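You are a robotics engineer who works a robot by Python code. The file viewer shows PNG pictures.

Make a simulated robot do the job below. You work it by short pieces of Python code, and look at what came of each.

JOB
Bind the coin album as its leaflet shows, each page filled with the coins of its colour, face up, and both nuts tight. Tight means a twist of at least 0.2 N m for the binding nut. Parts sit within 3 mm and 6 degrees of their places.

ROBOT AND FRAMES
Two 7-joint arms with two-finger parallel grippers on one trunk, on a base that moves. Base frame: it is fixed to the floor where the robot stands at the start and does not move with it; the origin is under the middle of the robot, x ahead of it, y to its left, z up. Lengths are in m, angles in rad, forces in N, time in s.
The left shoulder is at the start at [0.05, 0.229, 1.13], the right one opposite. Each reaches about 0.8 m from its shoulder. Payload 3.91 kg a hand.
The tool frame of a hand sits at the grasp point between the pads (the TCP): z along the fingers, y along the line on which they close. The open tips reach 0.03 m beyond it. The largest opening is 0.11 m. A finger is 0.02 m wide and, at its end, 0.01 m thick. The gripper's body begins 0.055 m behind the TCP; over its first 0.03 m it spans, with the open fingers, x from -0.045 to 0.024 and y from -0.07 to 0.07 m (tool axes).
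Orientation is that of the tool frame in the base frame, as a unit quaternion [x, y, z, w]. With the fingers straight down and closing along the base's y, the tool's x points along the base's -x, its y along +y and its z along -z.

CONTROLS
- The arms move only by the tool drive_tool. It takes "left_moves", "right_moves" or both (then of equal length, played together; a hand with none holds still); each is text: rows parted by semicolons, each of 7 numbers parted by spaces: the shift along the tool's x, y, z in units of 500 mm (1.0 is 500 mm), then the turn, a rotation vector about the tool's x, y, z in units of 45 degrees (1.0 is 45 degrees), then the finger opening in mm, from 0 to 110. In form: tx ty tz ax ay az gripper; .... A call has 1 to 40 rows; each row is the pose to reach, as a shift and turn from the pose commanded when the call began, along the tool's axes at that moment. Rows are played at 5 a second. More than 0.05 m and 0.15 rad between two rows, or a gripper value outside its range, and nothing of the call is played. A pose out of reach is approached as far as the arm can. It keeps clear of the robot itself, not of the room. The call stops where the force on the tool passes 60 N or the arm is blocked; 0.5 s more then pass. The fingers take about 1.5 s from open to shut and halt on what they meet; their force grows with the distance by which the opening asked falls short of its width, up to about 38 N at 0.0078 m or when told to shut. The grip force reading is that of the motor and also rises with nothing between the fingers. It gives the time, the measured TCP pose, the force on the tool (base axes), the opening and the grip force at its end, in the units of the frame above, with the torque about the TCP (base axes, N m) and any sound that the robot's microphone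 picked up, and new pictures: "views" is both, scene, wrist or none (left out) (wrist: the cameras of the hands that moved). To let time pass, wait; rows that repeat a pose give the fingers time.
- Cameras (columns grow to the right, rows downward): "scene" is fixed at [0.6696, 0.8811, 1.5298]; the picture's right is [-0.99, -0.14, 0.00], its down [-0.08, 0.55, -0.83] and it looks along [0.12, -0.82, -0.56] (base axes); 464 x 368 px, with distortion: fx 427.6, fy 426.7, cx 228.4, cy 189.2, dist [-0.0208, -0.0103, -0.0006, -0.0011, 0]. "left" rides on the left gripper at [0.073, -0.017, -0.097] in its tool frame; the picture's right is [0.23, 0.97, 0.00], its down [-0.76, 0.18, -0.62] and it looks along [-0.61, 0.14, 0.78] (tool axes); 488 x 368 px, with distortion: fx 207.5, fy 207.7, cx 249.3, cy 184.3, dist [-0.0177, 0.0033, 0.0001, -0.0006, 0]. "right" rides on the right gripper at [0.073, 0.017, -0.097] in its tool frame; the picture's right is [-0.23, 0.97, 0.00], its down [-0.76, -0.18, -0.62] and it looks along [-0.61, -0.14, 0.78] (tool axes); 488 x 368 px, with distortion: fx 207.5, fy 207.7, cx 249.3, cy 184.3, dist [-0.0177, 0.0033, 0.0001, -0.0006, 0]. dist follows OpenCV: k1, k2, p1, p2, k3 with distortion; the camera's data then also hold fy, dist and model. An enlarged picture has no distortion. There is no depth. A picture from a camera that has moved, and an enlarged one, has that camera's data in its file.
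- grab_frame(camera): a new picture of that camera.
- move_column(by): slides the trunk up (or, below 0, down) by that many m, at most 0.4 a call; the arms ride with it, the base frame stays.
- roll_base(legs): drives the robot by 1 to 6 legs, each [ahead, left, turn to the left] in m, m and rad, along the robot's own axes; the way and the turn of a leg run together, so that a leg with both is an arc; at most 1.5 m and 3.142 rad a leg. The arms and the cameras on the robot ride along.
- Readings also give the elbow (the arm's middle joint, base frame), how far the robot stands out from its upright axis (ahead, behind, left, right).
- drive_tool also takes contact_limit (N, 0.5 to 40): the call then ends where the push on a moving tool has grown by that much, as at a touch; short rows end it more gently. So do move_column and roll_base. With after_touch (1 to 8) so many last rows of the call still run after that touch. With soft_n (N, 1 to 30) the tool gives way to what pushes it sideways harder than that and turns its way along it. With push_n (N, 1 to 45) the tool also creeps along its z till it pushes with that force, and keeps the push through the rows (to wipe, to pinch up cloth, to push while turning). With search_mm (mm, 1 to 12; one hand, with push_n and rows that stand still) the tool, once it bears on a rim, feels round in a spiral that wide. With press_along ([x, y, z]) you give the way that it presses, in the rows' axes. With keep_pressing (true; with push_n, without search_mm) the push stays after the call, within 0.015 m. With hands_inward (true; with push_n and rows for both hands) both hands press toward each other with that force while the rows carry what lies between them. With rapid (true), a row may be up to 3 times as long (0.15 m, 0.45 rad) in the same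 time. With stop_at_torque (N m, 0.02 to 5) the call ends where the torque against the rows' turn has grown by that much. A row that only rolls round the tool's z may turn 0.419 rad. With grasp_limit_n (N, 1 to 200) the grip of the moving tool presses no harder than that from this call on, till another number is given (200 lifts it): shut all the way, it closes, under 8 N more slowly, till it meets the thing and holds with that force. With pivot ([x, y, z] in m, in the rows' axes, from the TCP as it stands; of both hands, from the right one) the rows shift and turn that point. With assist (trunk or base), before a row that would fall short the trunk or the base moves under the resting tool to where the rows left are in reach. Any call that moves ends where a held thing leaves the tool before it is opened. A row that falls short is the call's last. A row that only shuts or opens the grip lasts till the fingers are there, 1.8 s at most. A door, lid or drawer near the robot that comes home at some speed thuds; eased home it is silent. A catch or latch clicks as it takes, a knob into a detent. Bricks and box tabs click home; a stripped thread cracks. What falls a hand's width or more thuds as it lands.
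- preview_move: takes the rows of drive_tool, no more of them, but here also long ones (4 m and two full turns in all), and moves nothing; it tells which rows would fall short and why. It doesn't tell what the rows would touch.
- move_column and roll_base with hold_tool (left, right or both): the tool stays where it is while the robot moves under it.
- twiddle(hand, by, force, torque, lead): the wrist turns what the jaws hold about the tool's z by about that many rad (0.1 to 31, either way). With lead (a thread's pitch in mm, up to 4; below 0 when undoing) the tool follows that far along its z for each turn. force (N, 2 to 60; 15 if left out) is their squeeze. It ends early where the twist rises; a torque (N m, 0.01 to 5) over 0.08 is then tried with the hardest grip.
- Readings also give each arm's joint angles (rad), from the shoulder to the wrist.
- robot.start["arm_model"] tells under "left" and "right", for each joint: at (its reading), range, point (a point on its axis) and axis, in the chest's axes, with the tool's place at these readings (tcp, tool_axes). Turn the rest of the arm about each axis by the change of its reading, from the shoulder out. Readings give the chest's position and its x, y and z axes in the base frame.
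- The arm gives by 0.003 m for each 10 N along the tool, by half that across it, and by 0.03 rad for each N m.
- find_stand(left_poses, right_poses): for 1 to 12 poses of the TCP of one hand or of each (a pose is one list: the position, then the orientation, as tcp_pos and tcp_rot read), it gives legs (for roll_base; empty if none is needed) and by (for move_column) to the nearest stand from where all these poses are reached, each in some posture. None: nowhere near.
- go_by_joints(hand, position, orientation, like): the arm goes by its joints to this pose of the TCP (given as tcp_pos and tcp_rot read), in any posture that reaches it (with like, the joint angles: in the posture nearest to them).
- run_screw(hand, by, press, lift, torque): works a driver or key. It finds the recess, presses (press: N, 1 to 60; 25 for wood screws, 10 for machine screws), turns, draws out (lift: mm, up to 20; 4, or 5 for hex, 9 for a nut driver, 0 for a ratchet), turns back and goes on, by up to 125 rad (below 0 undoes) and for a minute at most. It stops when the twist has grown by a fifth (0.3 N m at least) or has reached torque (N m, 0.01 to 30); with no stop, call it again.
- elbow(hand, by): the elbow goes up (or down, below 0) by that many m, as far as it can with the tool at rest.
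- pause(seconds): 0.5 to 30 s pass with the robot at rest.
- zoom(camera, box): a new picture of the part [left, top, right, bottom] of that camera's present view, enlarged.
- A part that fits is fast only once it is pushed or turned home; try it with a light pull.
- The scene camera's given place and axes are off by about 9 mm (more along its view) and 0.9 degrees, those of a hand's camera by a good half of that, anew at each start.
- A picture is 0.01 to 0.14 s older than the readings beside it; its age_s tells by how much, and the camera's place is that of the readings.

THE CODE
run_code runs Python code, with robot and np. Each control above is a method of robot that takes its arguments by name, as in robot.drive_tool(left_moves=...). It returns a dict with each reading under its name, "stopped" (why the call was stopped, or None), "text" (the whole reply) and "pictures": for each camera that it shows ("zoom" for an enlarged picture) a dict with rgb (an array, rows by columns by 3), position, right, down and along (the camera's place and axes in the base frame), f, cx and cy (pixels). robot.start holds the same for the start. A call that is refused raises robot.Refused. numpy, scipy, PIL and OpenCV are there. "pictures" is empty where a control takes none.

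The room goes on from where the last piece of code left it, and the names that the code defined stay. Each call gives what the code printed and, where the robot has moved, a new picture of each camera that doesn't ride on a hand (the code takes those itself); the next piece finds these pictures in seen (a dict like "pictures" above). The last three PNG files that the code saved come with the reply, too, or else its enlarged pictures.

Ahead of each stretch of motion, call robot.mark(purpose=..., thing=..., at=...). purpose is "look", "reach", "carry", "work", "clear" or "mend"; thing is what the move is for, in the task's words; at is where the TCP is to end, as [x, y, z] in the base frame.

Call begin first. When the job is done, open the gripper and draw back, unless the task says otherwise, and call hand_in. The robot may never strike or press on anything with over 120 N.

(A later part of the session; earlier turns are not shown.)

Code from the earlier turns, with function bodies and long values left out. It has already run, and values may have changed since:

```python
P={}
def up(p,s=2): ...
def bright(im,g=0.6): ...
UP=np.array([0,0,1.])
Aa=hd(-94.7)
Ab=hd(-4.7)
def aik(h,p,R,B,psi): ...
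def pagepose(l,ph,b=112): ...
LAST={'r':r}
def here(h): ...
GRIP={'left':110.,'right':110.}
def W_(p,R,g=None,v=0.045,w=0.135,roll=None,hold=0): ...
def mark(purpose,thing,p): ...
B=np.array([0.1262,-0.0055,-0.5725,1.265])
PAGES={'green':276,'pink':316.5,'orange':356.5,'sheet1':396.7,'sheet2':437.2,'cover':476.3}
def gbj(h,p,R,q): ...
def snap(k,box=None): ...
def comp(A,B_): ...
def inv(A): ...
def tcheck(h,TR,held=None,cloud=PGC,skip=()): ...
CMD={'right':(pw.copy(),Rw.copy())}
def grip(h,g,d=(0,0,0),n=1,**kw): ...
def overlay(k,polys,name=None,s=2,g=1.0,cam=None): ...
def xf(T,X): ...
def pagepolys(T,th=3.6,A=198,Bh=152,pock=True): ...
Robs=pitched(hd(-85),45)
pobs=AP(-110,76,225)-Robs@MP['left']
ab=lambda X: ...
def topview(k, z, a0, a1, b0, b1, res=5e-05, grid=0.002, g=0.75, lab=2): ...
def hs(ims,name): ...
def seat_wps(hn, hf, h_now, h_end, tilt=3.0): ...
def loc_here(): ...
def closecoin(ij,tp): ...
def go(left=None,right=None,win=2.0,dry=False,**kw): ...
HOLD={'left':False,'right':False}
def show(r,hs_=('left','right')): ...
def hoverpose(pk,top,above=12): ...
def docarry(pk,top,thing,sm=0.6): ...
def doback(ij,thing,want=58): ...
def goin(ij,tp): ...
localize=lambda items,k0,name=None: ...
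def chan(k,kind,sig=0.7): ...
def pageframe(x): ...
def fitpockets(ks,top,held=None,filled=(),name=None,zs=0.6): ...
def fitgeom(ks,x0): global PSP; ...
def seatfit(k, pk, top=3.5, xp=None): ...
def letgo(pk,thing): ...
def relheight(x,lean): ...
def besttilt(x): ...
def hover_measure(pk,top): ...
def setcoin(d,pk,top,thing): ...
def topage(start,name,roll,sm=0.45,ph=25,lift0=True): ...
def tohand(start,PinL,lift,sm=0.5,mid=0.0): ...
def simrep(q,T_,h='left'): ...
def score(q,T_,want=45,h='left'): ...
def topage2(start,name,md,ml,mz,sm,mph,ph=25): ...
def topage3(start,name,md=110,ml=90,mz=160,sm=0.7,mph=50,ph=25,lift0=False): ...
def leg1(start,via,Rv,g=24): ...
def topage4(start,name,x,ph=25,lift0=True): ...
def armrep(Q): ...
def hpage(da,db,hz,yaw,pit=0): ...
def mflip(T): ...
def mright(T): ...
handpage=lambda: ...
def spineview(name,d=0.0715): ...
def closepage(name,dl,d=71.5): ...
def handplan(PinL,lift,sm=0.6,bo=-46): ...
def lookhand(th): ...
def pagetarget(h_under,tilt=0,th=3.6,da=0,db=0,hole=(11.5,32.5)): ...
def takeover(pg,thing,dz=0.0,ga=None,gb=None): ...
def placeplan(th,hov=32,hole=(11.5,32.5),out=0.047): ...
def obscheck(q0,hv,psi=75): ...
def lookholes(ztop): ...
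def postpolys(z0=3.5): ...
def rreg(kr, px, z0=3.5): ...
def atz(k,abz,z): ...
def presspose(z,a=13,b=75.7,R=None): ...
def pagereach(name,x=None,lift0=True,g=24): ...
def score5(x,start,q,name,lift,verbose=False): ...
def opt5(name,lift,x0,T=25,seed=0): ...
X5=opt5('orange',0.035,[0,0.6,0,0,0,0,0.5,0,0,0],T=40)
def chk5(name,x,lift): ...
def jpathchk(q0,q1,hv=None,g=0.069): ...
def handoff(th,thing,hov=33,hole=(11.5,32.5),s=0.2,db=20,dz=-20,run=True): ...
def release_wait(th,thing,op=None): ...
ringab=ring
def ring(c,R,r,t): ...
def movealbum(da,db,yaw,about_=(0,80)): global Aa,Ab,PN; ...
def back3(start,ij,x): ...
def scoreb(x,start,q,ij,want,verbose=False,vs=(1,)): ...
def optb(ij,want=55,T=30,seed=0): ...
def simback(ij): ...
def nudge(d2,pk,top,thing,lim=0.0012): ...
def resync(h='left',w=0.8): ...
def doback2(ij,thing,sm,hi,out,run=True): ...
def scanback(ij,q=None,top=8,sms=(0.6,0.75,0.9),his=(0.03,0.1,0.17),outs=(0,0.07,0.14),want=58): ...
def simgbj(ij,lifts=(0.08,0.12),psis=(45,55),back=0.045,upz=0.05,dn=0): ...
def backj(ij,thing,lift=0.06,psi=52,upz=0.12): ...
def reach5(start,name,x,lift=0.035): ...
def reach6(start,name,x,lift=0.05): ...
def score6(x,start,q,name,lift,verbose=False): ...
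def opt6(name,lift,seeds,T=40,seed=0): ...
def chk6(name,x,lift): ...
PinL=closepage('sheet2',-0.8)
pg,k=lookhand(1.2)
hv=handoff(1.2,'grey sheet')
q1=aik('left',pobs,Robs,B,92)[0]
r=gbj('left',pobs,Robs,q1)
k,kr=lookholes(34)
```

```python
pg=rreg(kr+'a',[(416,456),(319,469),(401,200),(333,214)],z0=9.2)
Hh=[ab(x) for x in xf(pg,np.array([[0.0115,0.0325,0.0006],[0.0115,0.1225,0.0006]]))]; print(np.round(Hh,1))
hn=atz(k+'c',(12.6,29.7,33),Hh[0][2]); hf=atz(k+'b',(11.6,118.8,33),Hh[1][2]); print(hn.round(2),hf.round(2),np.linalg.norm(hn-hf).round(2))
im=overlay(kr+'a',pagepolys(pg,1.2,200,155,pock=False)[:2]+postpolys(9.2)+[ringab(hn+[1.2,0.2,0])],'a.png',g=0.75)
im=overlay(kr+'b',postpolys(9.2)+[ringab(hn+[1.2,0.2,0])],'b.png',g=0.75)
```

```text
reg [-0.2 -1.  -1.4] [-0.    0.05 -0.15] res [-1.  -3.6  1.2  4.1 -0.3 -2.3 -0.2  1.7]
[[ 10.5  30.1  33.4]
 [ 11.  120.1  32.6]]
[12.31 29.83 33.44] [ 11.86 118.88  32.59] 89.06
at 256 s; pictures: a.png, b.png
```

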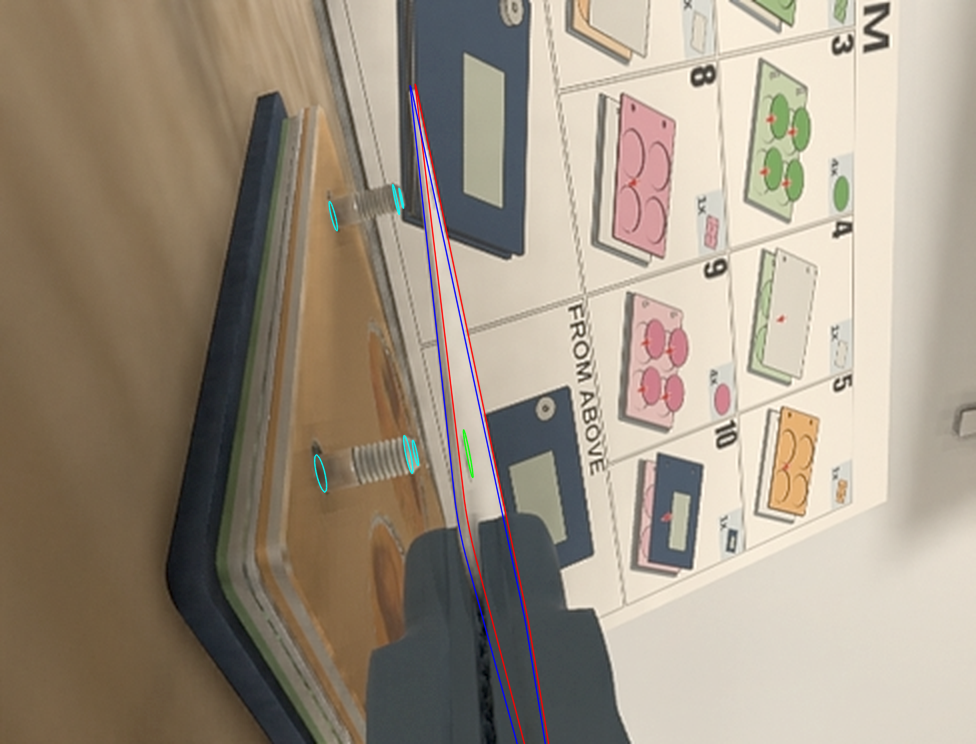

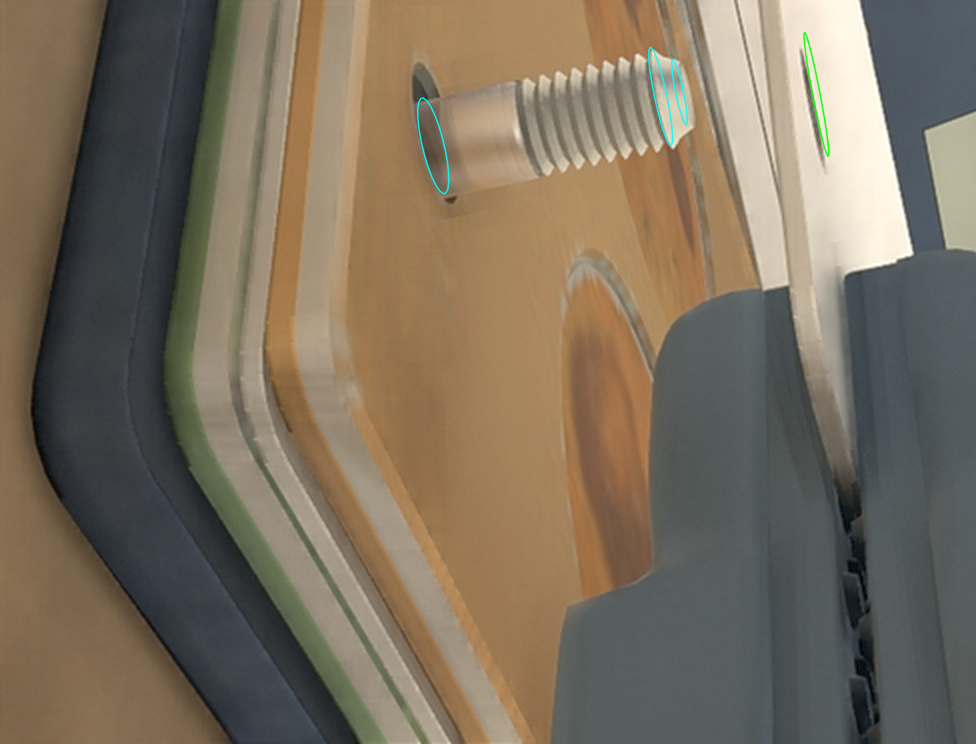

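```python
wr,T2=seat_wps((13.7,29.7),(13.0,119.8),31.9,20.3,tilt=3)
wr[0]['hold']=1.5
mark('carry','grey sheet',T2[0]); r=go(right=wr,win=1,contact_limit=4)
k,kr=lookholes(16); snap(kr+'b',[212,110,292,190]); bright(up(P[kr+'b']),0.7).save('a.png')
```

```text
corr [-1.85  0.92] -0.45
t 256.8 stopped None chest z 1.1764
  right [0.4682, -0.2217, 0.888] F [0.3, -0.3, 0.6] T [0.0, -0.01, 0.07] w 0.0001 gf 38.3 q [1.168, 0.216, -2.236, 1.951, -0.56, -1.766, -2.658] swivel 94
  right rows 5, miss mm [-0.2 -0.4  0.2] deg [ 0.02  0.24 -0.38]
at 257 s; pictures: scene, b.png, a.png
```

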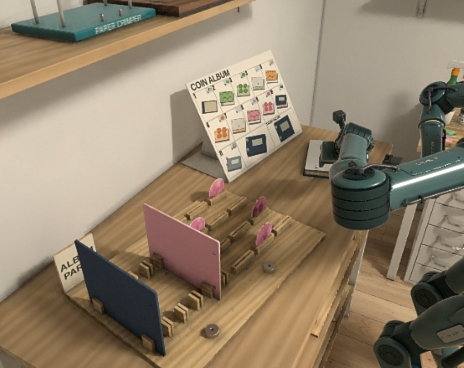

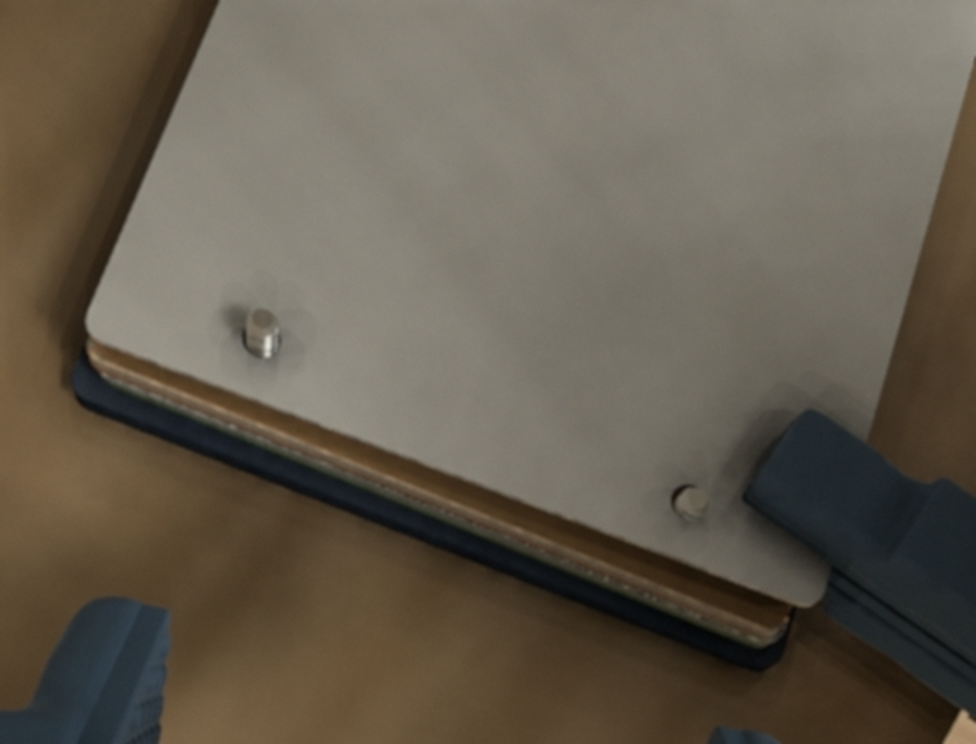

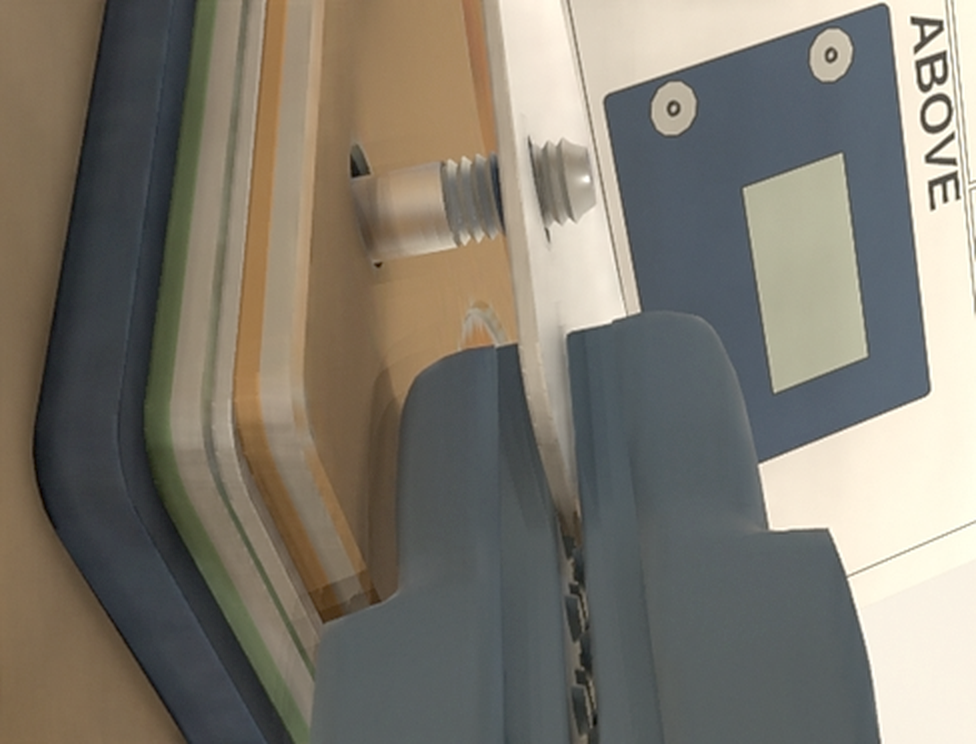

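```python
def release2(th,thing,op=None,lift=0.0024,out=0.028,side=0.06,more=()):
    p0,R0_=CMD['right']; op=th+5.5 if op is None else op
    p1=p0+UP*lift; p2=p1-Ab*out+Aa*out*side
    wr=[W_(p1,R0_,op,hold=3),W_(p1,R0_,op,hold=1),W_(p2,R0_,op,v=0.007)]+[m(p2,R0_) for m in more]
    TR=go(right=wr,win=1,dry=True); tcheck('right',TR['right'])
    mark('clear',thing,wr[-1]['p']); return go(right=wr,win=1)
r=release2(1.2,'grey sheet')
k,kr=lookholes(5); bright(up(P[kr+'a']),0.75).save('a.png')
```

```text
10 rows; every row is in reach
right hand (0.011, 'table', 0) wrist (0.051, 'table', 0)
t 259.2 stopped None chest z 1.1763
  right [0.4392, -0.2193, 0.8916] F [-0.5, 0.0, -0.2] T [-0.02, 0.01, 0.02] w 0.0061 gf 0.2 q [1.121, 0.267, -2.234, 2.032, -0.635, -1.812, -2.714] swivel 90
  right rows 10, miss mm [1.2 0.5 1.1] deg [ 0.02  0.42 -0.32]
at 259 s; pictures: scene, b.png, a.png
```

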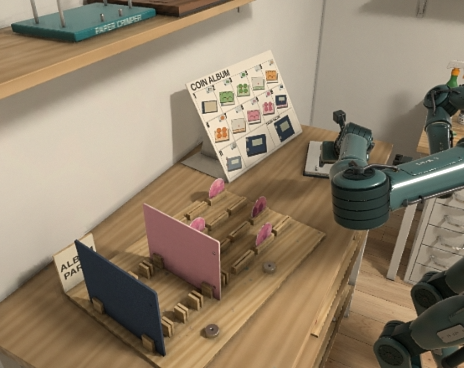

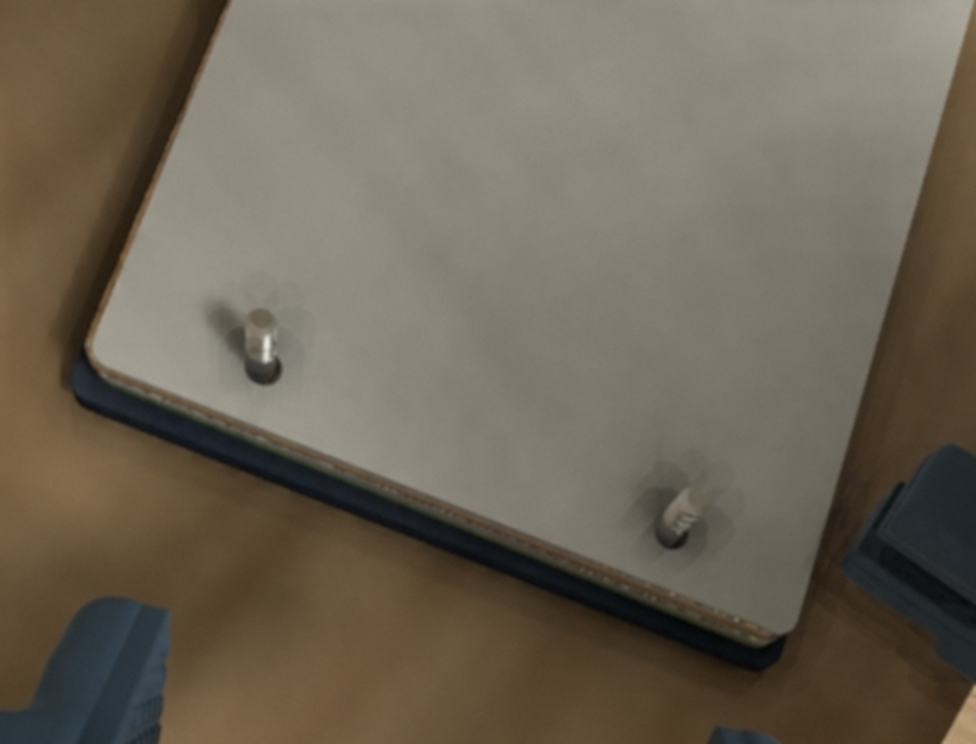

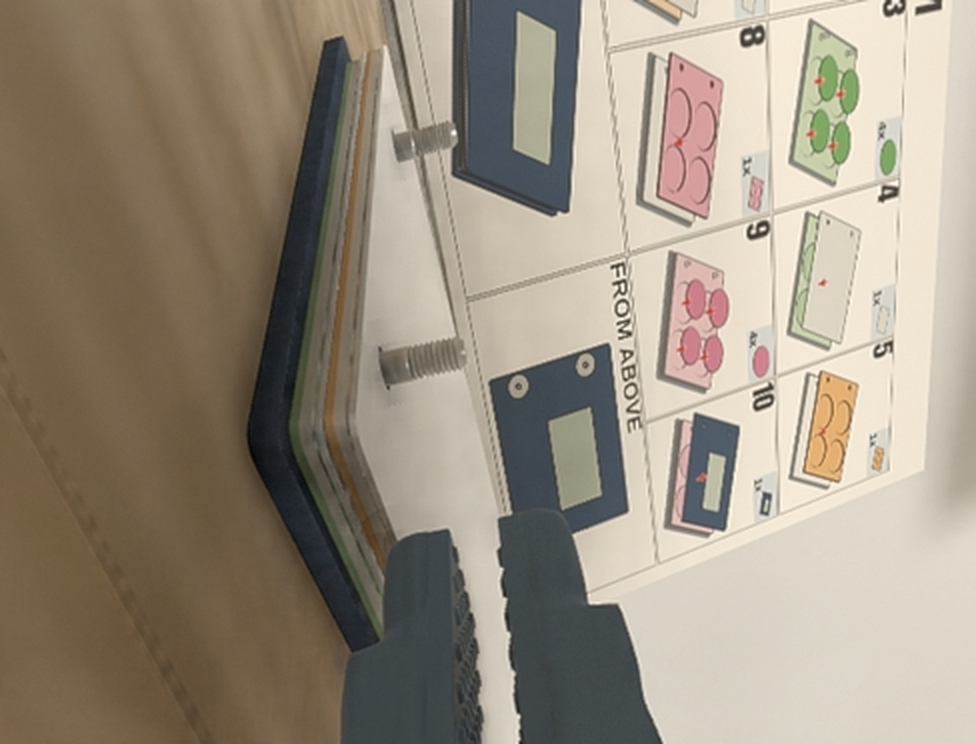

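```python
ROLL5=None
x5=np.array(X5); s5=np.r_[x5[:2],x5[2:5]*1.2,x5[5:7],x5[7:]*1.2,0,0]
X7=opt6('pink',0,[s5,[0,0.3,0,0,0,-0.3,0.3,0,0,0,0,0],[0,0.6,0.3,0.8,-0.5,-0.5,0.8,-0.5,0.6,-0.4,0,0]],T=50)
wl=chk6('pink',X7,0)
```

```text
695 [np.float64(16.7), np.float64(19.1), np.float64(20.8)] [-0.09  0.16 -0.08  0.34 -0.26 -0.25  0.04 -0.19  0.12 -0.12 -0.26 -0.55]
rows 14 sw 77 mg 0.19 q6 0.28 cl 0.050 cw 0.108 jl 6.6 step 0.26 [ 2.15  2.37 -2.17  1.78 -0.73  0.39 -1.31]
14 rows; every row is in reach
left hand (0.03, 'pink', 11) wrist (0.11, 'table', 11)
gap 108 (np.float64(0.0796), (0, 1), 'box', 1, 'row', 6.0)
    swivel 75 marg 0.18(j2) q2max 2.38 q6min 0.29 [ 2.18  2.38 -2.17  1.78 -0.79  0.41 -1.27]
    swivel 76 marg 0.19(j2) q2max 2.38 q6min 0.29 [ 2.17  2.37 -2.17  1.78 -0.76  0.4  -1.29]
[[0.55, -0.11, 0.97], [0.58, -0.04, 0.99], [0.6, 0.05, 1.0], [0.62, 0.14, 1.0], [0.65, 0.21, 1.0], [0.69, 0.28, 1.01], [0.73, 0.33, 1.0]]
grasp [ 2.33  2.22 -2.35  1.66 -0.75  0.31 -1.29]
    swivel 118 marg 0.00(j3) q2max 2.21 q6min 0.25 [ 1.91  1.09 -2.48  2.04  1.35  0.61 -1.51]
    swivel 114 marg 0.00(j3) q2max 2.21 q6min 0.25 [ 1.82  1.13 -2.36  2.04  1.3   0.55 -1.48]
arm (0.118, 'table') max step [0.13 0.17 0.11 0.12 0.24 0.06 0.26]
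at 259 s; pictures: scene
```

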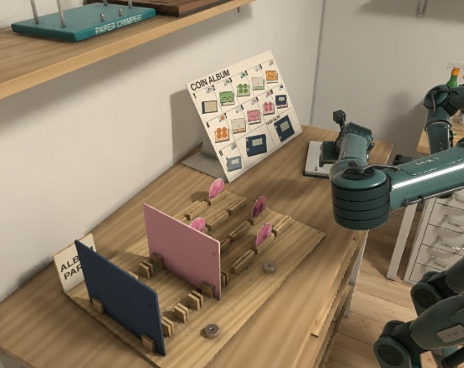

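```python
mark('reach','pink page',pagepose(PAGES['pink'],10,114)[0])
r=go(left=wl); k=spineview('pink')
```

```text
t 262.4 stopped None chest z 1.1804
  left [0.7385, 0.338, 0.994] F [0.4, 0.4, -0.4] T [-0.02, 0.01, 0.01] w 0.0239 gf 0.0 q [2.19, 2.379, -2.169, 1.768, -0.789, 0.408, -1.276] swivel 75
  left rows 14, miss mm [ 2.5  1.7 -1.5] deg [-0.26 -0.12  0.01]
hand [ 12.3 321.7 124.2] cmd [ 10.9 319.  125.8]
at 262 s; pictures: scene, a.png, b.png
```

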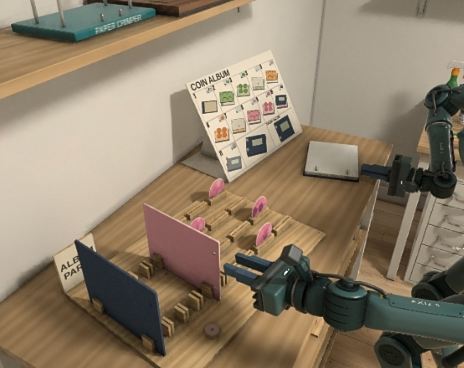

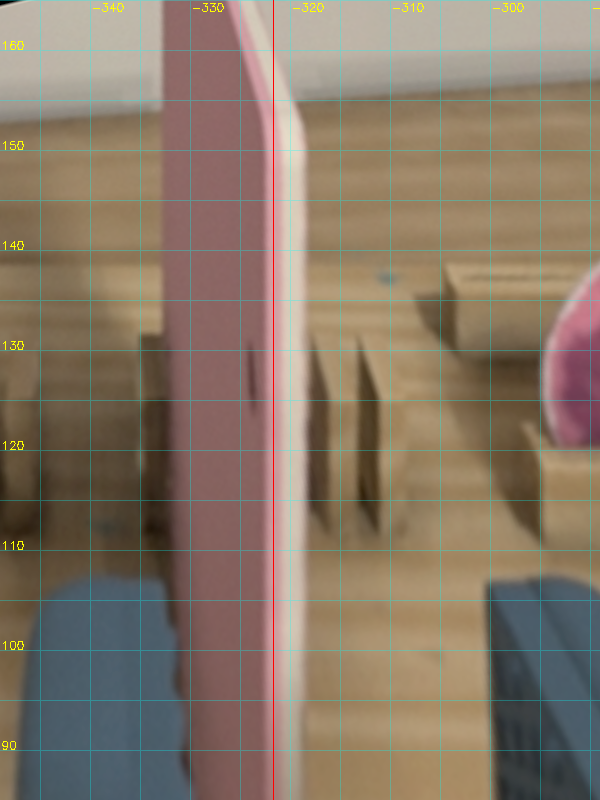

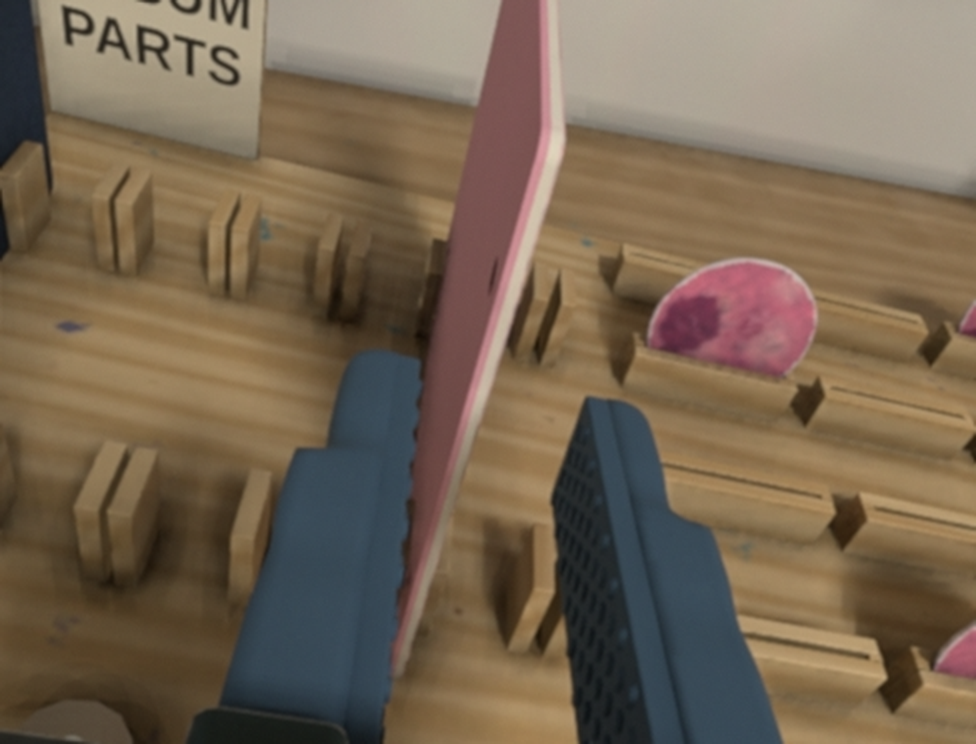

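```python
p,R=pagepose(318.8,10,114)
r=go(left=[W_(p,R,24,v=0.02)],win=1.5); k=spineview('pink')
```

```text
t 263.7 stopped None chest z 1.1803
  left [0.7913, 0.3086, 0.9806] F [-0.8, 0.2, -0.1] T [0.01, -0.04, -0.04] w 0.0239 gf 0.1 q [2.337, 2.232, -2.346, 1.656, -0.777, 0.314, -1.279] swivel 75
  left rows 5, miss mm [ 1.1  3.  -1.3] deg [-0.11 -0.06  0.13]
hand [ 71.6 321.9 112.7] cmd [ 72.  318.8 114. ]
at 264 s; pictures: scene, a.png, b.png
```

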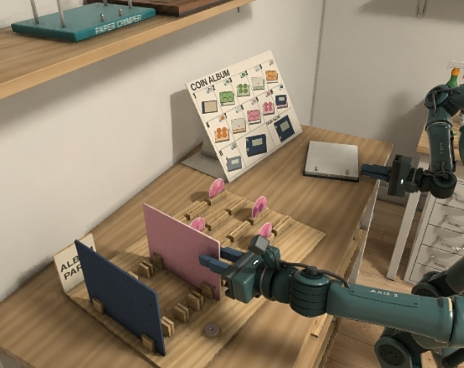

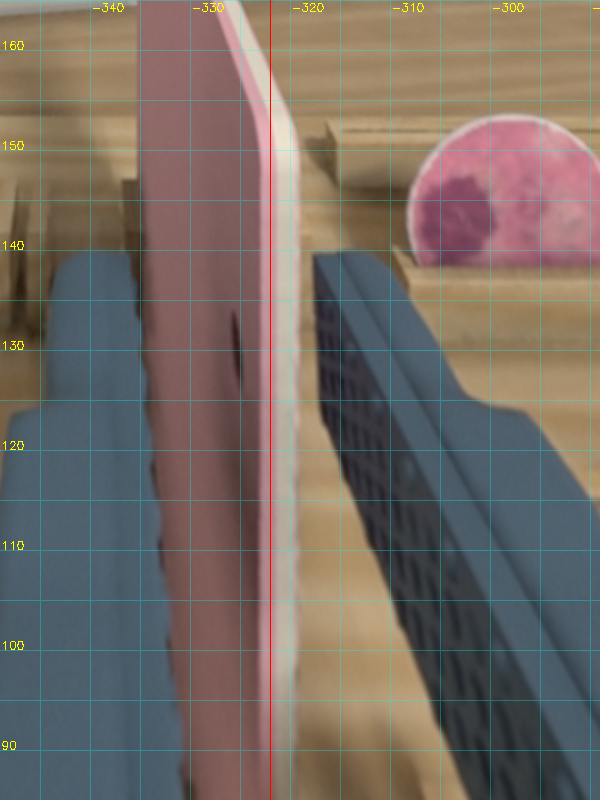

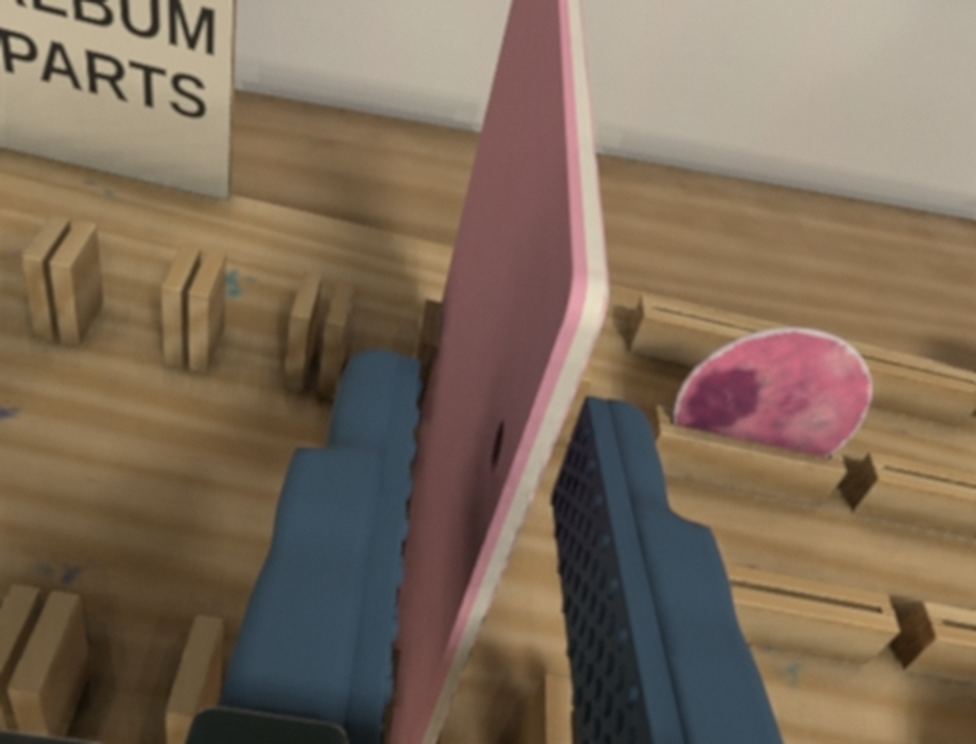

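```python
PinL=closepage('pink',-0.6)
wl,wr=handplan(PinL,0.12)
```

```text
t 264.9 stopped None chest z 1.1803
  left [0.7905, 0.3089, 0.9817] F [-0.3, -0.4, 0.5] T [0.03, -0.01, 0.0] w 0.0038 gf 38.1 q [2.334, 2.232, -2.346, 1.66, -0.778, 0.311, -1.279] swivel 75
[ 71.4 320.8 113.6]
21 rows; every row is in reach
left hand (0.077, (1, 0), 20) wrist (0.103, 'table', 0)
  held [(5, 'board'), (18, 'board'), (39, 'board'), (72, 'board'), (79, (2, 2)), (67, (2, 2)), (61, (2, 2)), (64, (2, 2)), (65, (0, 1)), (70, (0, 1)), (78, (1, 0)), (87, (1, 0)), (107, (1, 0)), (134, (1, 0)), (141, 'leaflet'), (134, 'leaflet'), (129, 'leaflet'), (124, 'leaflet'), (124, 'leaflet'), (126, 'leaflet'), (128, 'leaflet')]
right hand (0.014, 'table', 0) wrist (0.077, 'table', 0)
    swivel 72 marg 0.00(j3) q2max 2.22 q6min 0.04 [ 2.73  1.87 -2.57  2.51  0.45  0.06 -0.89]
    swivel 79 marg 0.00(j3) q2max 2.22 q6min 0.04 [ 2.59  1.8  -2.57  2.51  1.28  0.11 -1.65]
    swivel 96 marg 0.13(j7) q2max 0.31 q6min 1.63 [ 1.44  0.31 -2.06  2.37 -0.47 -1.63 -2.88]
    swivel 93 marg 0.09(j7) q2max 0.34 q6min 1.61 [ 1.41  0.32 -2.03  2.37 -0.48 -1.61 -2.91]
page-right [206, 161, 119, 82, 51, 32, 23, 23]
at 265 s; pictures: scene
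```

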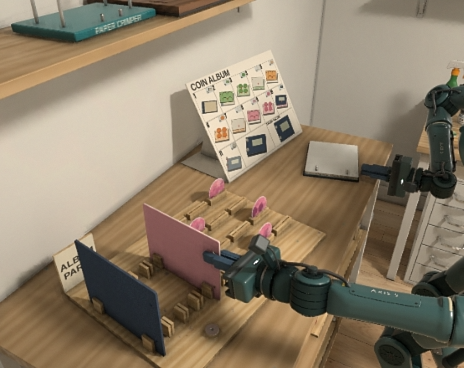

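```python
wl,wr=handplan(PinL,0.198)
mark('carry','pink page',wl[-1]['p']); r=go(left=wl,right=wr)
pg,k=lookhand(4.0)
```

```text
23 rows; every row is in reach
left hand (0.077, (1, 0), 22) wrist (0.103, 'table', 0)
  held [(5, 'board'), (18, 'board'), (39, 'board'), (72, 'board'), (94, (2, 2)), (123, (2, 2)), (113, 'shelf'), (106, 'shelf'), (111, 'shelf'), (118, 'shelf'), (125, 'shelf'), (127, (0, 1)), (131, (1, 0)), (136, (1, 0)), (151, (1, 0)), (165, 'leaflet'), (152, 'leaflet'), (142, 'leaflet'), (134, 'leaflet'), (126, 'leaflet'), (124, 'leaflet'), (126, 'leaflet'), (128, 'leaflet')]
right hand (0.014, 'table', 0) wrist (0.077, 'table', 0)
    swivel 118 marg 0.00(j3) q2max 2.22 q6min 0.24 [ 1.92  1.08 -2.49  2.04  1.36  0.61 -1.51]
    swivel 114 marg 0.00(j3) q2max 2.22 q6min 0.25 [ 1.83  1.13 -2.37  2.04  1.3   0.55 -1.48]
    swivel 96 marg 0.13(j7) q2max 0.31 q6min 1.63 [ 1.44  0.31 -2.06  2.37 -0.47 -1.63 -2.88]
    swivel 93 marg 0.09(j7) q2max 0.34 q6min 1.61 [ 1.41  0.32 -2.04  2.37 -0.48 -1.61 -2.91]
page-right [201, 157, 116, 80, 50, 32, 23, 23]
t 270.2 stopped None chest z 1.1789
  left [0.6091, -0.1279, 1.0417] F [-0.7, 0.0, -0.8] T [0.04, 0.01, -0.01] w 0.0038 gf 38.4 q [1.693, 1.183, -2.194, 2.044, 1.213, 0.473, -1.433] swivel 109
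  right [0.4584, -0.1729, 1.0429] F [-0.6, -0.7, 0.0] T [0.01, 0.0, 0.05] w 0.0263 gf 0.0 q [1.443, 0.298, -2.054, 2.363, -0.447, -1.635, -2.88] swivel 96
  left rows 23, miss mm [ 0.8  3.9 -2.7] deg [0.19 0.13 0.02]
  right rows 23, miss mm [ 1.7 -0.5 -1.2] deg [-0.2   0.27 -0.49]
right tcp in page [ 15.4 -46.1   1.3] page vs plan [ 0.8  3.8 -2.5] [0.2 0.1 0. ]
at 270 s; pictures: scene, a.png, b.png
```

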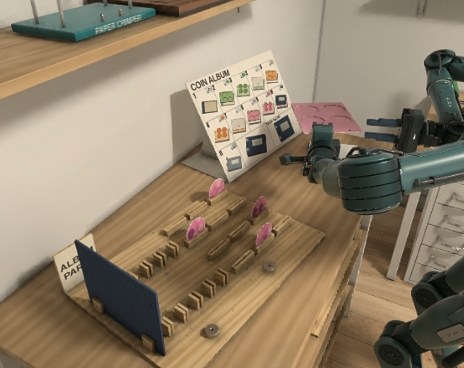

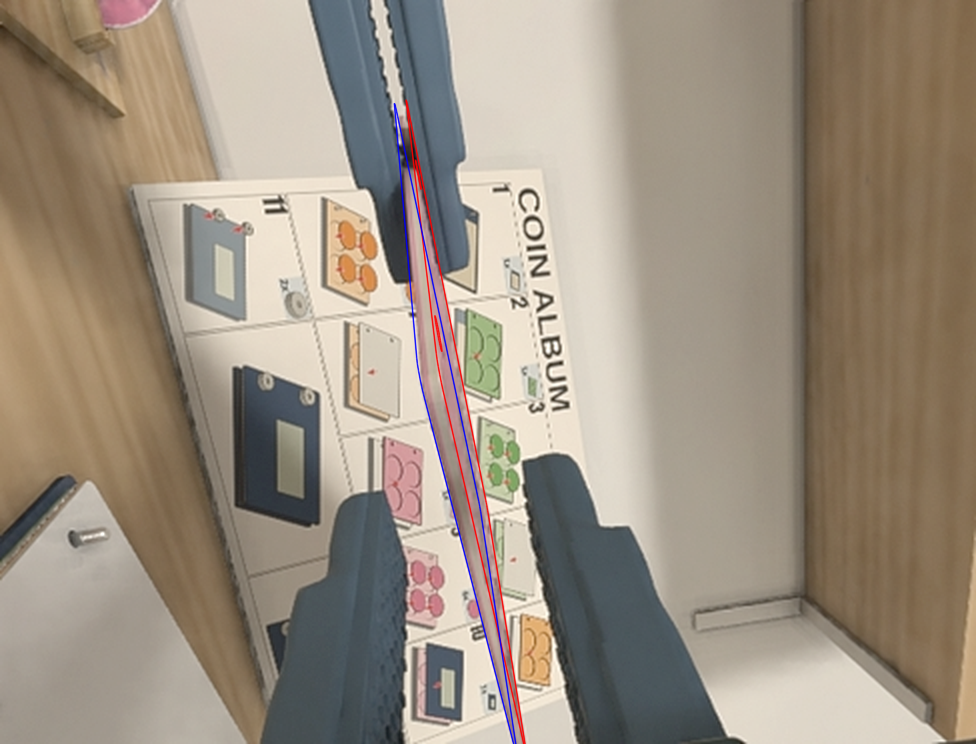

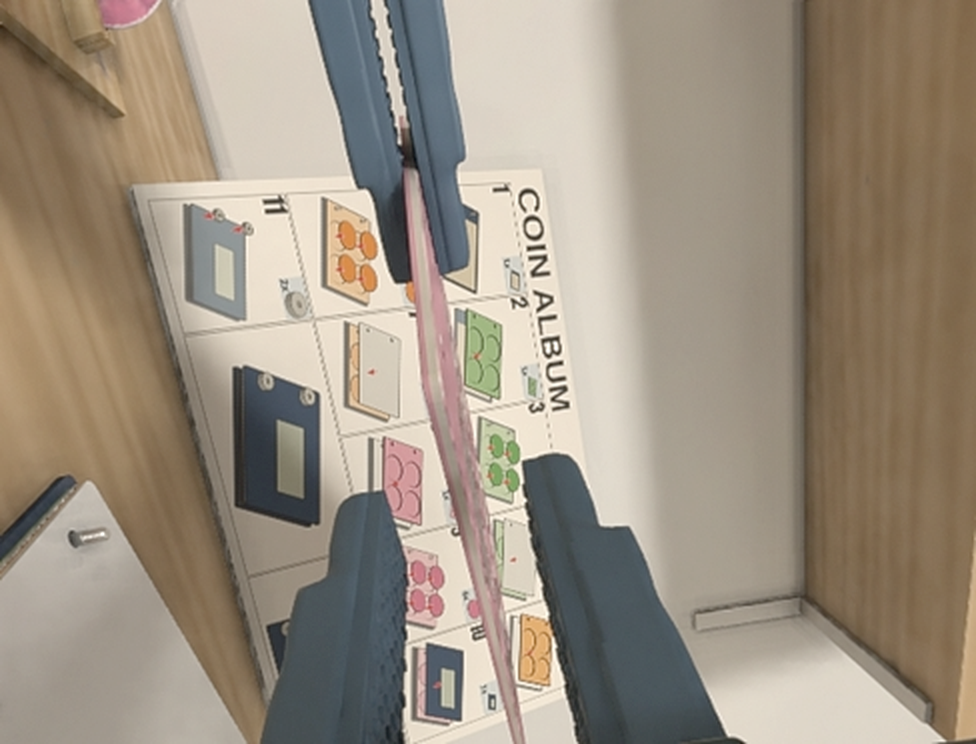

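```python
PinR=takeover(pg,'pink page',dz=-0.8,ga=20,gb=-14)
print((comp(inv(comp(here('left'),PinL)),here('right'))[0]*1000).round(1))
```

```text
t 271.5 stopped None chest z 1.1786
  right [0.49, -0.1726, 1.0435] F [0.7, 0.0, 0.5] T [0.01, 0.02, -0.03] w 0.0228 gf 0.1 q [1.536, 0.241, -2.077, 2.262, -0.363, -1.578, -2.78] swivel 102
  right rows 4, miss mm [ 1.5 -0.7  0.9] deg [-0.25  0.35 -0.45]
[ 19.  -13.6   1.1]
at 271 s; pictures: scene, b.png, a.png
```

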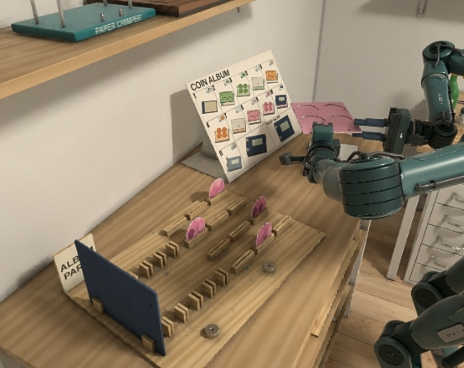

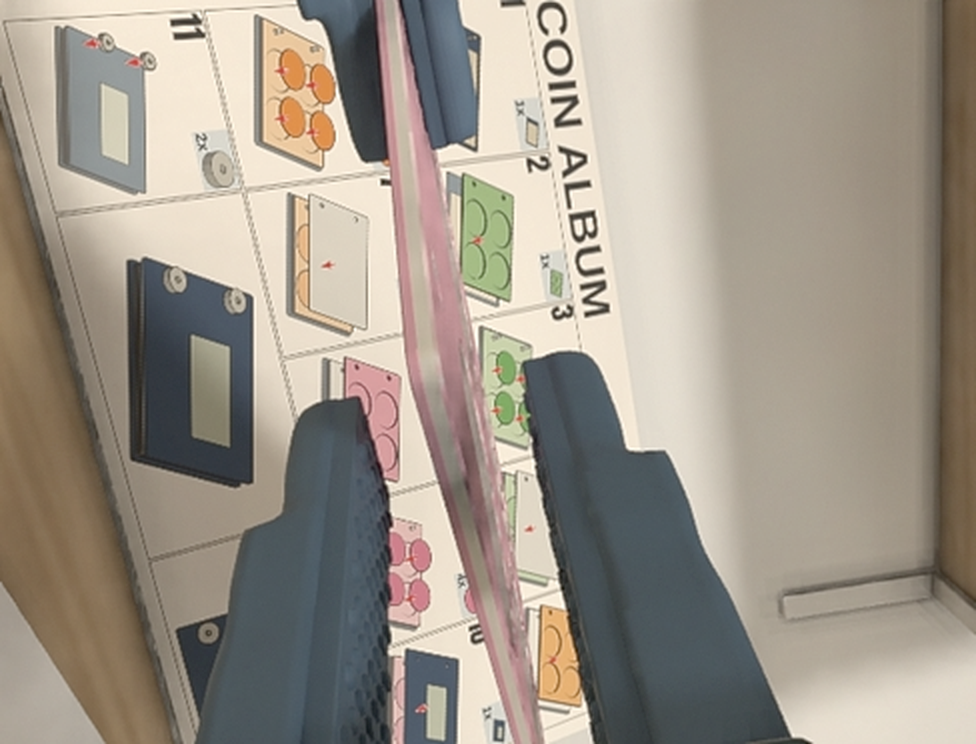

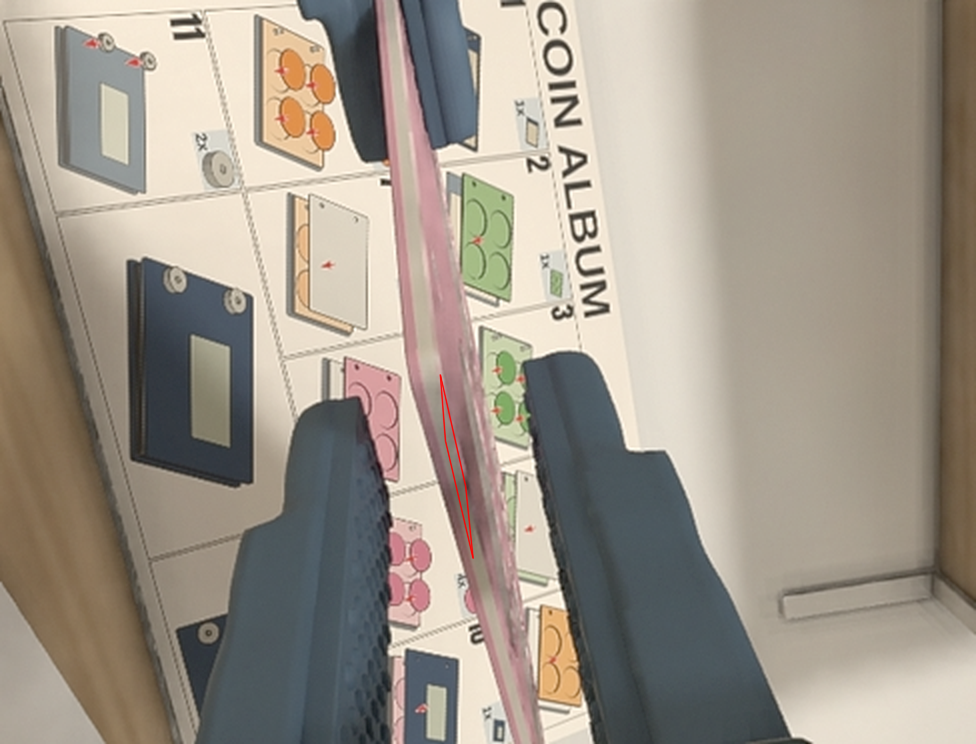

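```python
r=grip('right',0,n=3); HOLD['right']=True; GRIP['right']=4.0; print(r['left_wrist_force'],r['right_wrist_force'])
assert np.linalg.norm(r['right_wrist_force'])<8 and r['right_gripper_width']>0.002
hv=handoff(4.0,'pink page',hov=33.5)
q1=aik('left',pobs,Robs,B,92)[0]; jpathchk(LAST['r']['left_joint angles'],q1,hv)
```

```text
t 272.4 stopped None chest z 1.1786
  right [0.4902, -0.1727, 1.0434] F [0.1, -0.8, 0.6] T [0.0, -0.05, 0.22] w 0.0032 gf 38.2 q [1.536, 0.241, -2.077, 2.262, -0.365, -1.578, -2.78] swivel 102
[1.4, 1.1, -1.7] [0.1, -0.8, 0.6]
15 rows; every row is in reach
page-left [2, 5, 9, 12, 13, 9, 30, 58, 85, 108, 122, 128, 133, 137, 138]
t 276.7 stopped None chest z 1.174
  left [0.6276, -0.0788, 1.0223] F [0.4, 0.6, 0.6] T [-0.01, 0.01, -0.03] w 0.0691 gf 0.0 q [1.796, 1.346, -2.246, 2.047, 0.67, 0.344, -1.22] swivel 107
  right [0.4627, -0.2228, 0.8971] F [0.5, -0.9, -0.1] T [0.09, 0.03, -0.01] w 0.0032 gf 37.5 q [1.182, 0.227, -2.253, 1.972, -0.609, -1.791, -2.662] swivel 95
  left rows 15, miss mm [ 1.1  0.6 -0.7] deg [0.14 0.15 0.3 ]
  right rows 15, miss mm [ 1.   0.7 -1.4] deg [-0.09  0.36 -0.14]
left hand (0.061, 'table', np.float64(0.73)) arm (0.104, (0, 1), np.float64(0.0)) dev 0.052 len 0.21
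    [([-136, 138, 165], 142), ([-121, 100, 165], 130), ([-112, 65, 157], 119), ([-110, 38, 143], 106), ([-110, 22, 126], 76), ([-111, 17, 109], 53), ([-108, 25, 97], 51), ([-101, 43, 95], 70), ([-90, 65, 104], 79)] joint way 6.1
at 277 s; pictures: scene, b.png
```

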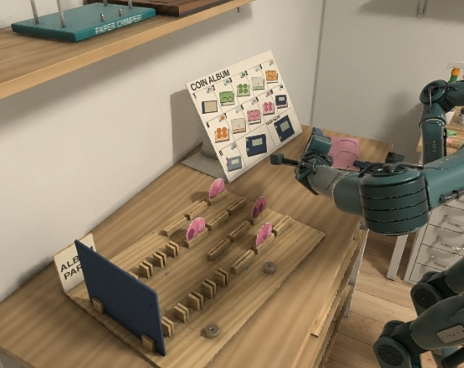

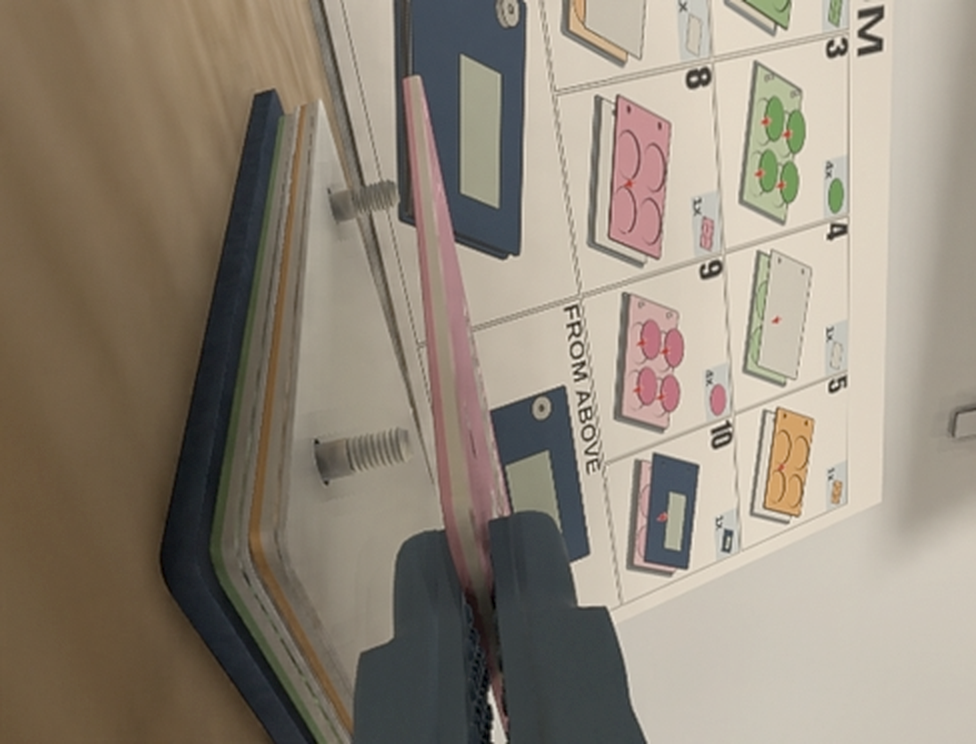

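```python
mark('look','pink page holes and posts',pobs)
r=gbj('left',pobs,Robs,q1); CMD['left']=(pobs,Robs)
k,kr=lookholes(34)
overlay(k+'a',postpolys(10.4),'b.png',g=0.75)
pg=rreg(kr+'a',[(409,444),(322,462),(397,193),(336,205)],z0=10.4)
Hh=[ab(x) for x in xf(pg,np.array([[0.0115,0.0325,0.002],[0.0115,0.1225,0.002]]))]; print(np.round(Hh,1))
im=overlay(kr+'a',pagepolys(pg,4,200,155,pock=False)[:2]+postpolys(10.4),'a.png',g=0.75)
hs([topview(k+'c',Hh[0][2],0,24,18,44),topview(k+'b',Hh[1][2],0,24,108,134),topview(k+'c',10.4,0,16,18,44),topview(k+'b',10.4,0,16,108,134)],'c.png')
```

```text
t 280.8 stopped None chest z 1.1737
  left [0.55, -0.1211, 0.9688] F [-0.1, 0.1, 0.0] T [-0.01, 0.01, 0.01] w 0.0691 gf 0.0 q [1.403, 1.134, -1.656, 2.26, -2.033, 0.682, 0.367] swivel 92
  miss mm [ 1.2 -0.3  0.6] deg [ 0.12  0.26 -0.02] like [ 1.36  1.14 -1.63  2.26 -2.06  0.68  0.37]
reg [ 0.5 -0.5 -0.1] [ 0.08 -0.05 -0.16] res [ 1.1 -0.9 -0.1  0.3  0.3 -1.9 -1.8  2.7]
[[ 10.9  31.9  35.2]
 [ 11.2 121.9  34.4]]
at 281 s; pictures: scene, b.png, a.png, c.png
```

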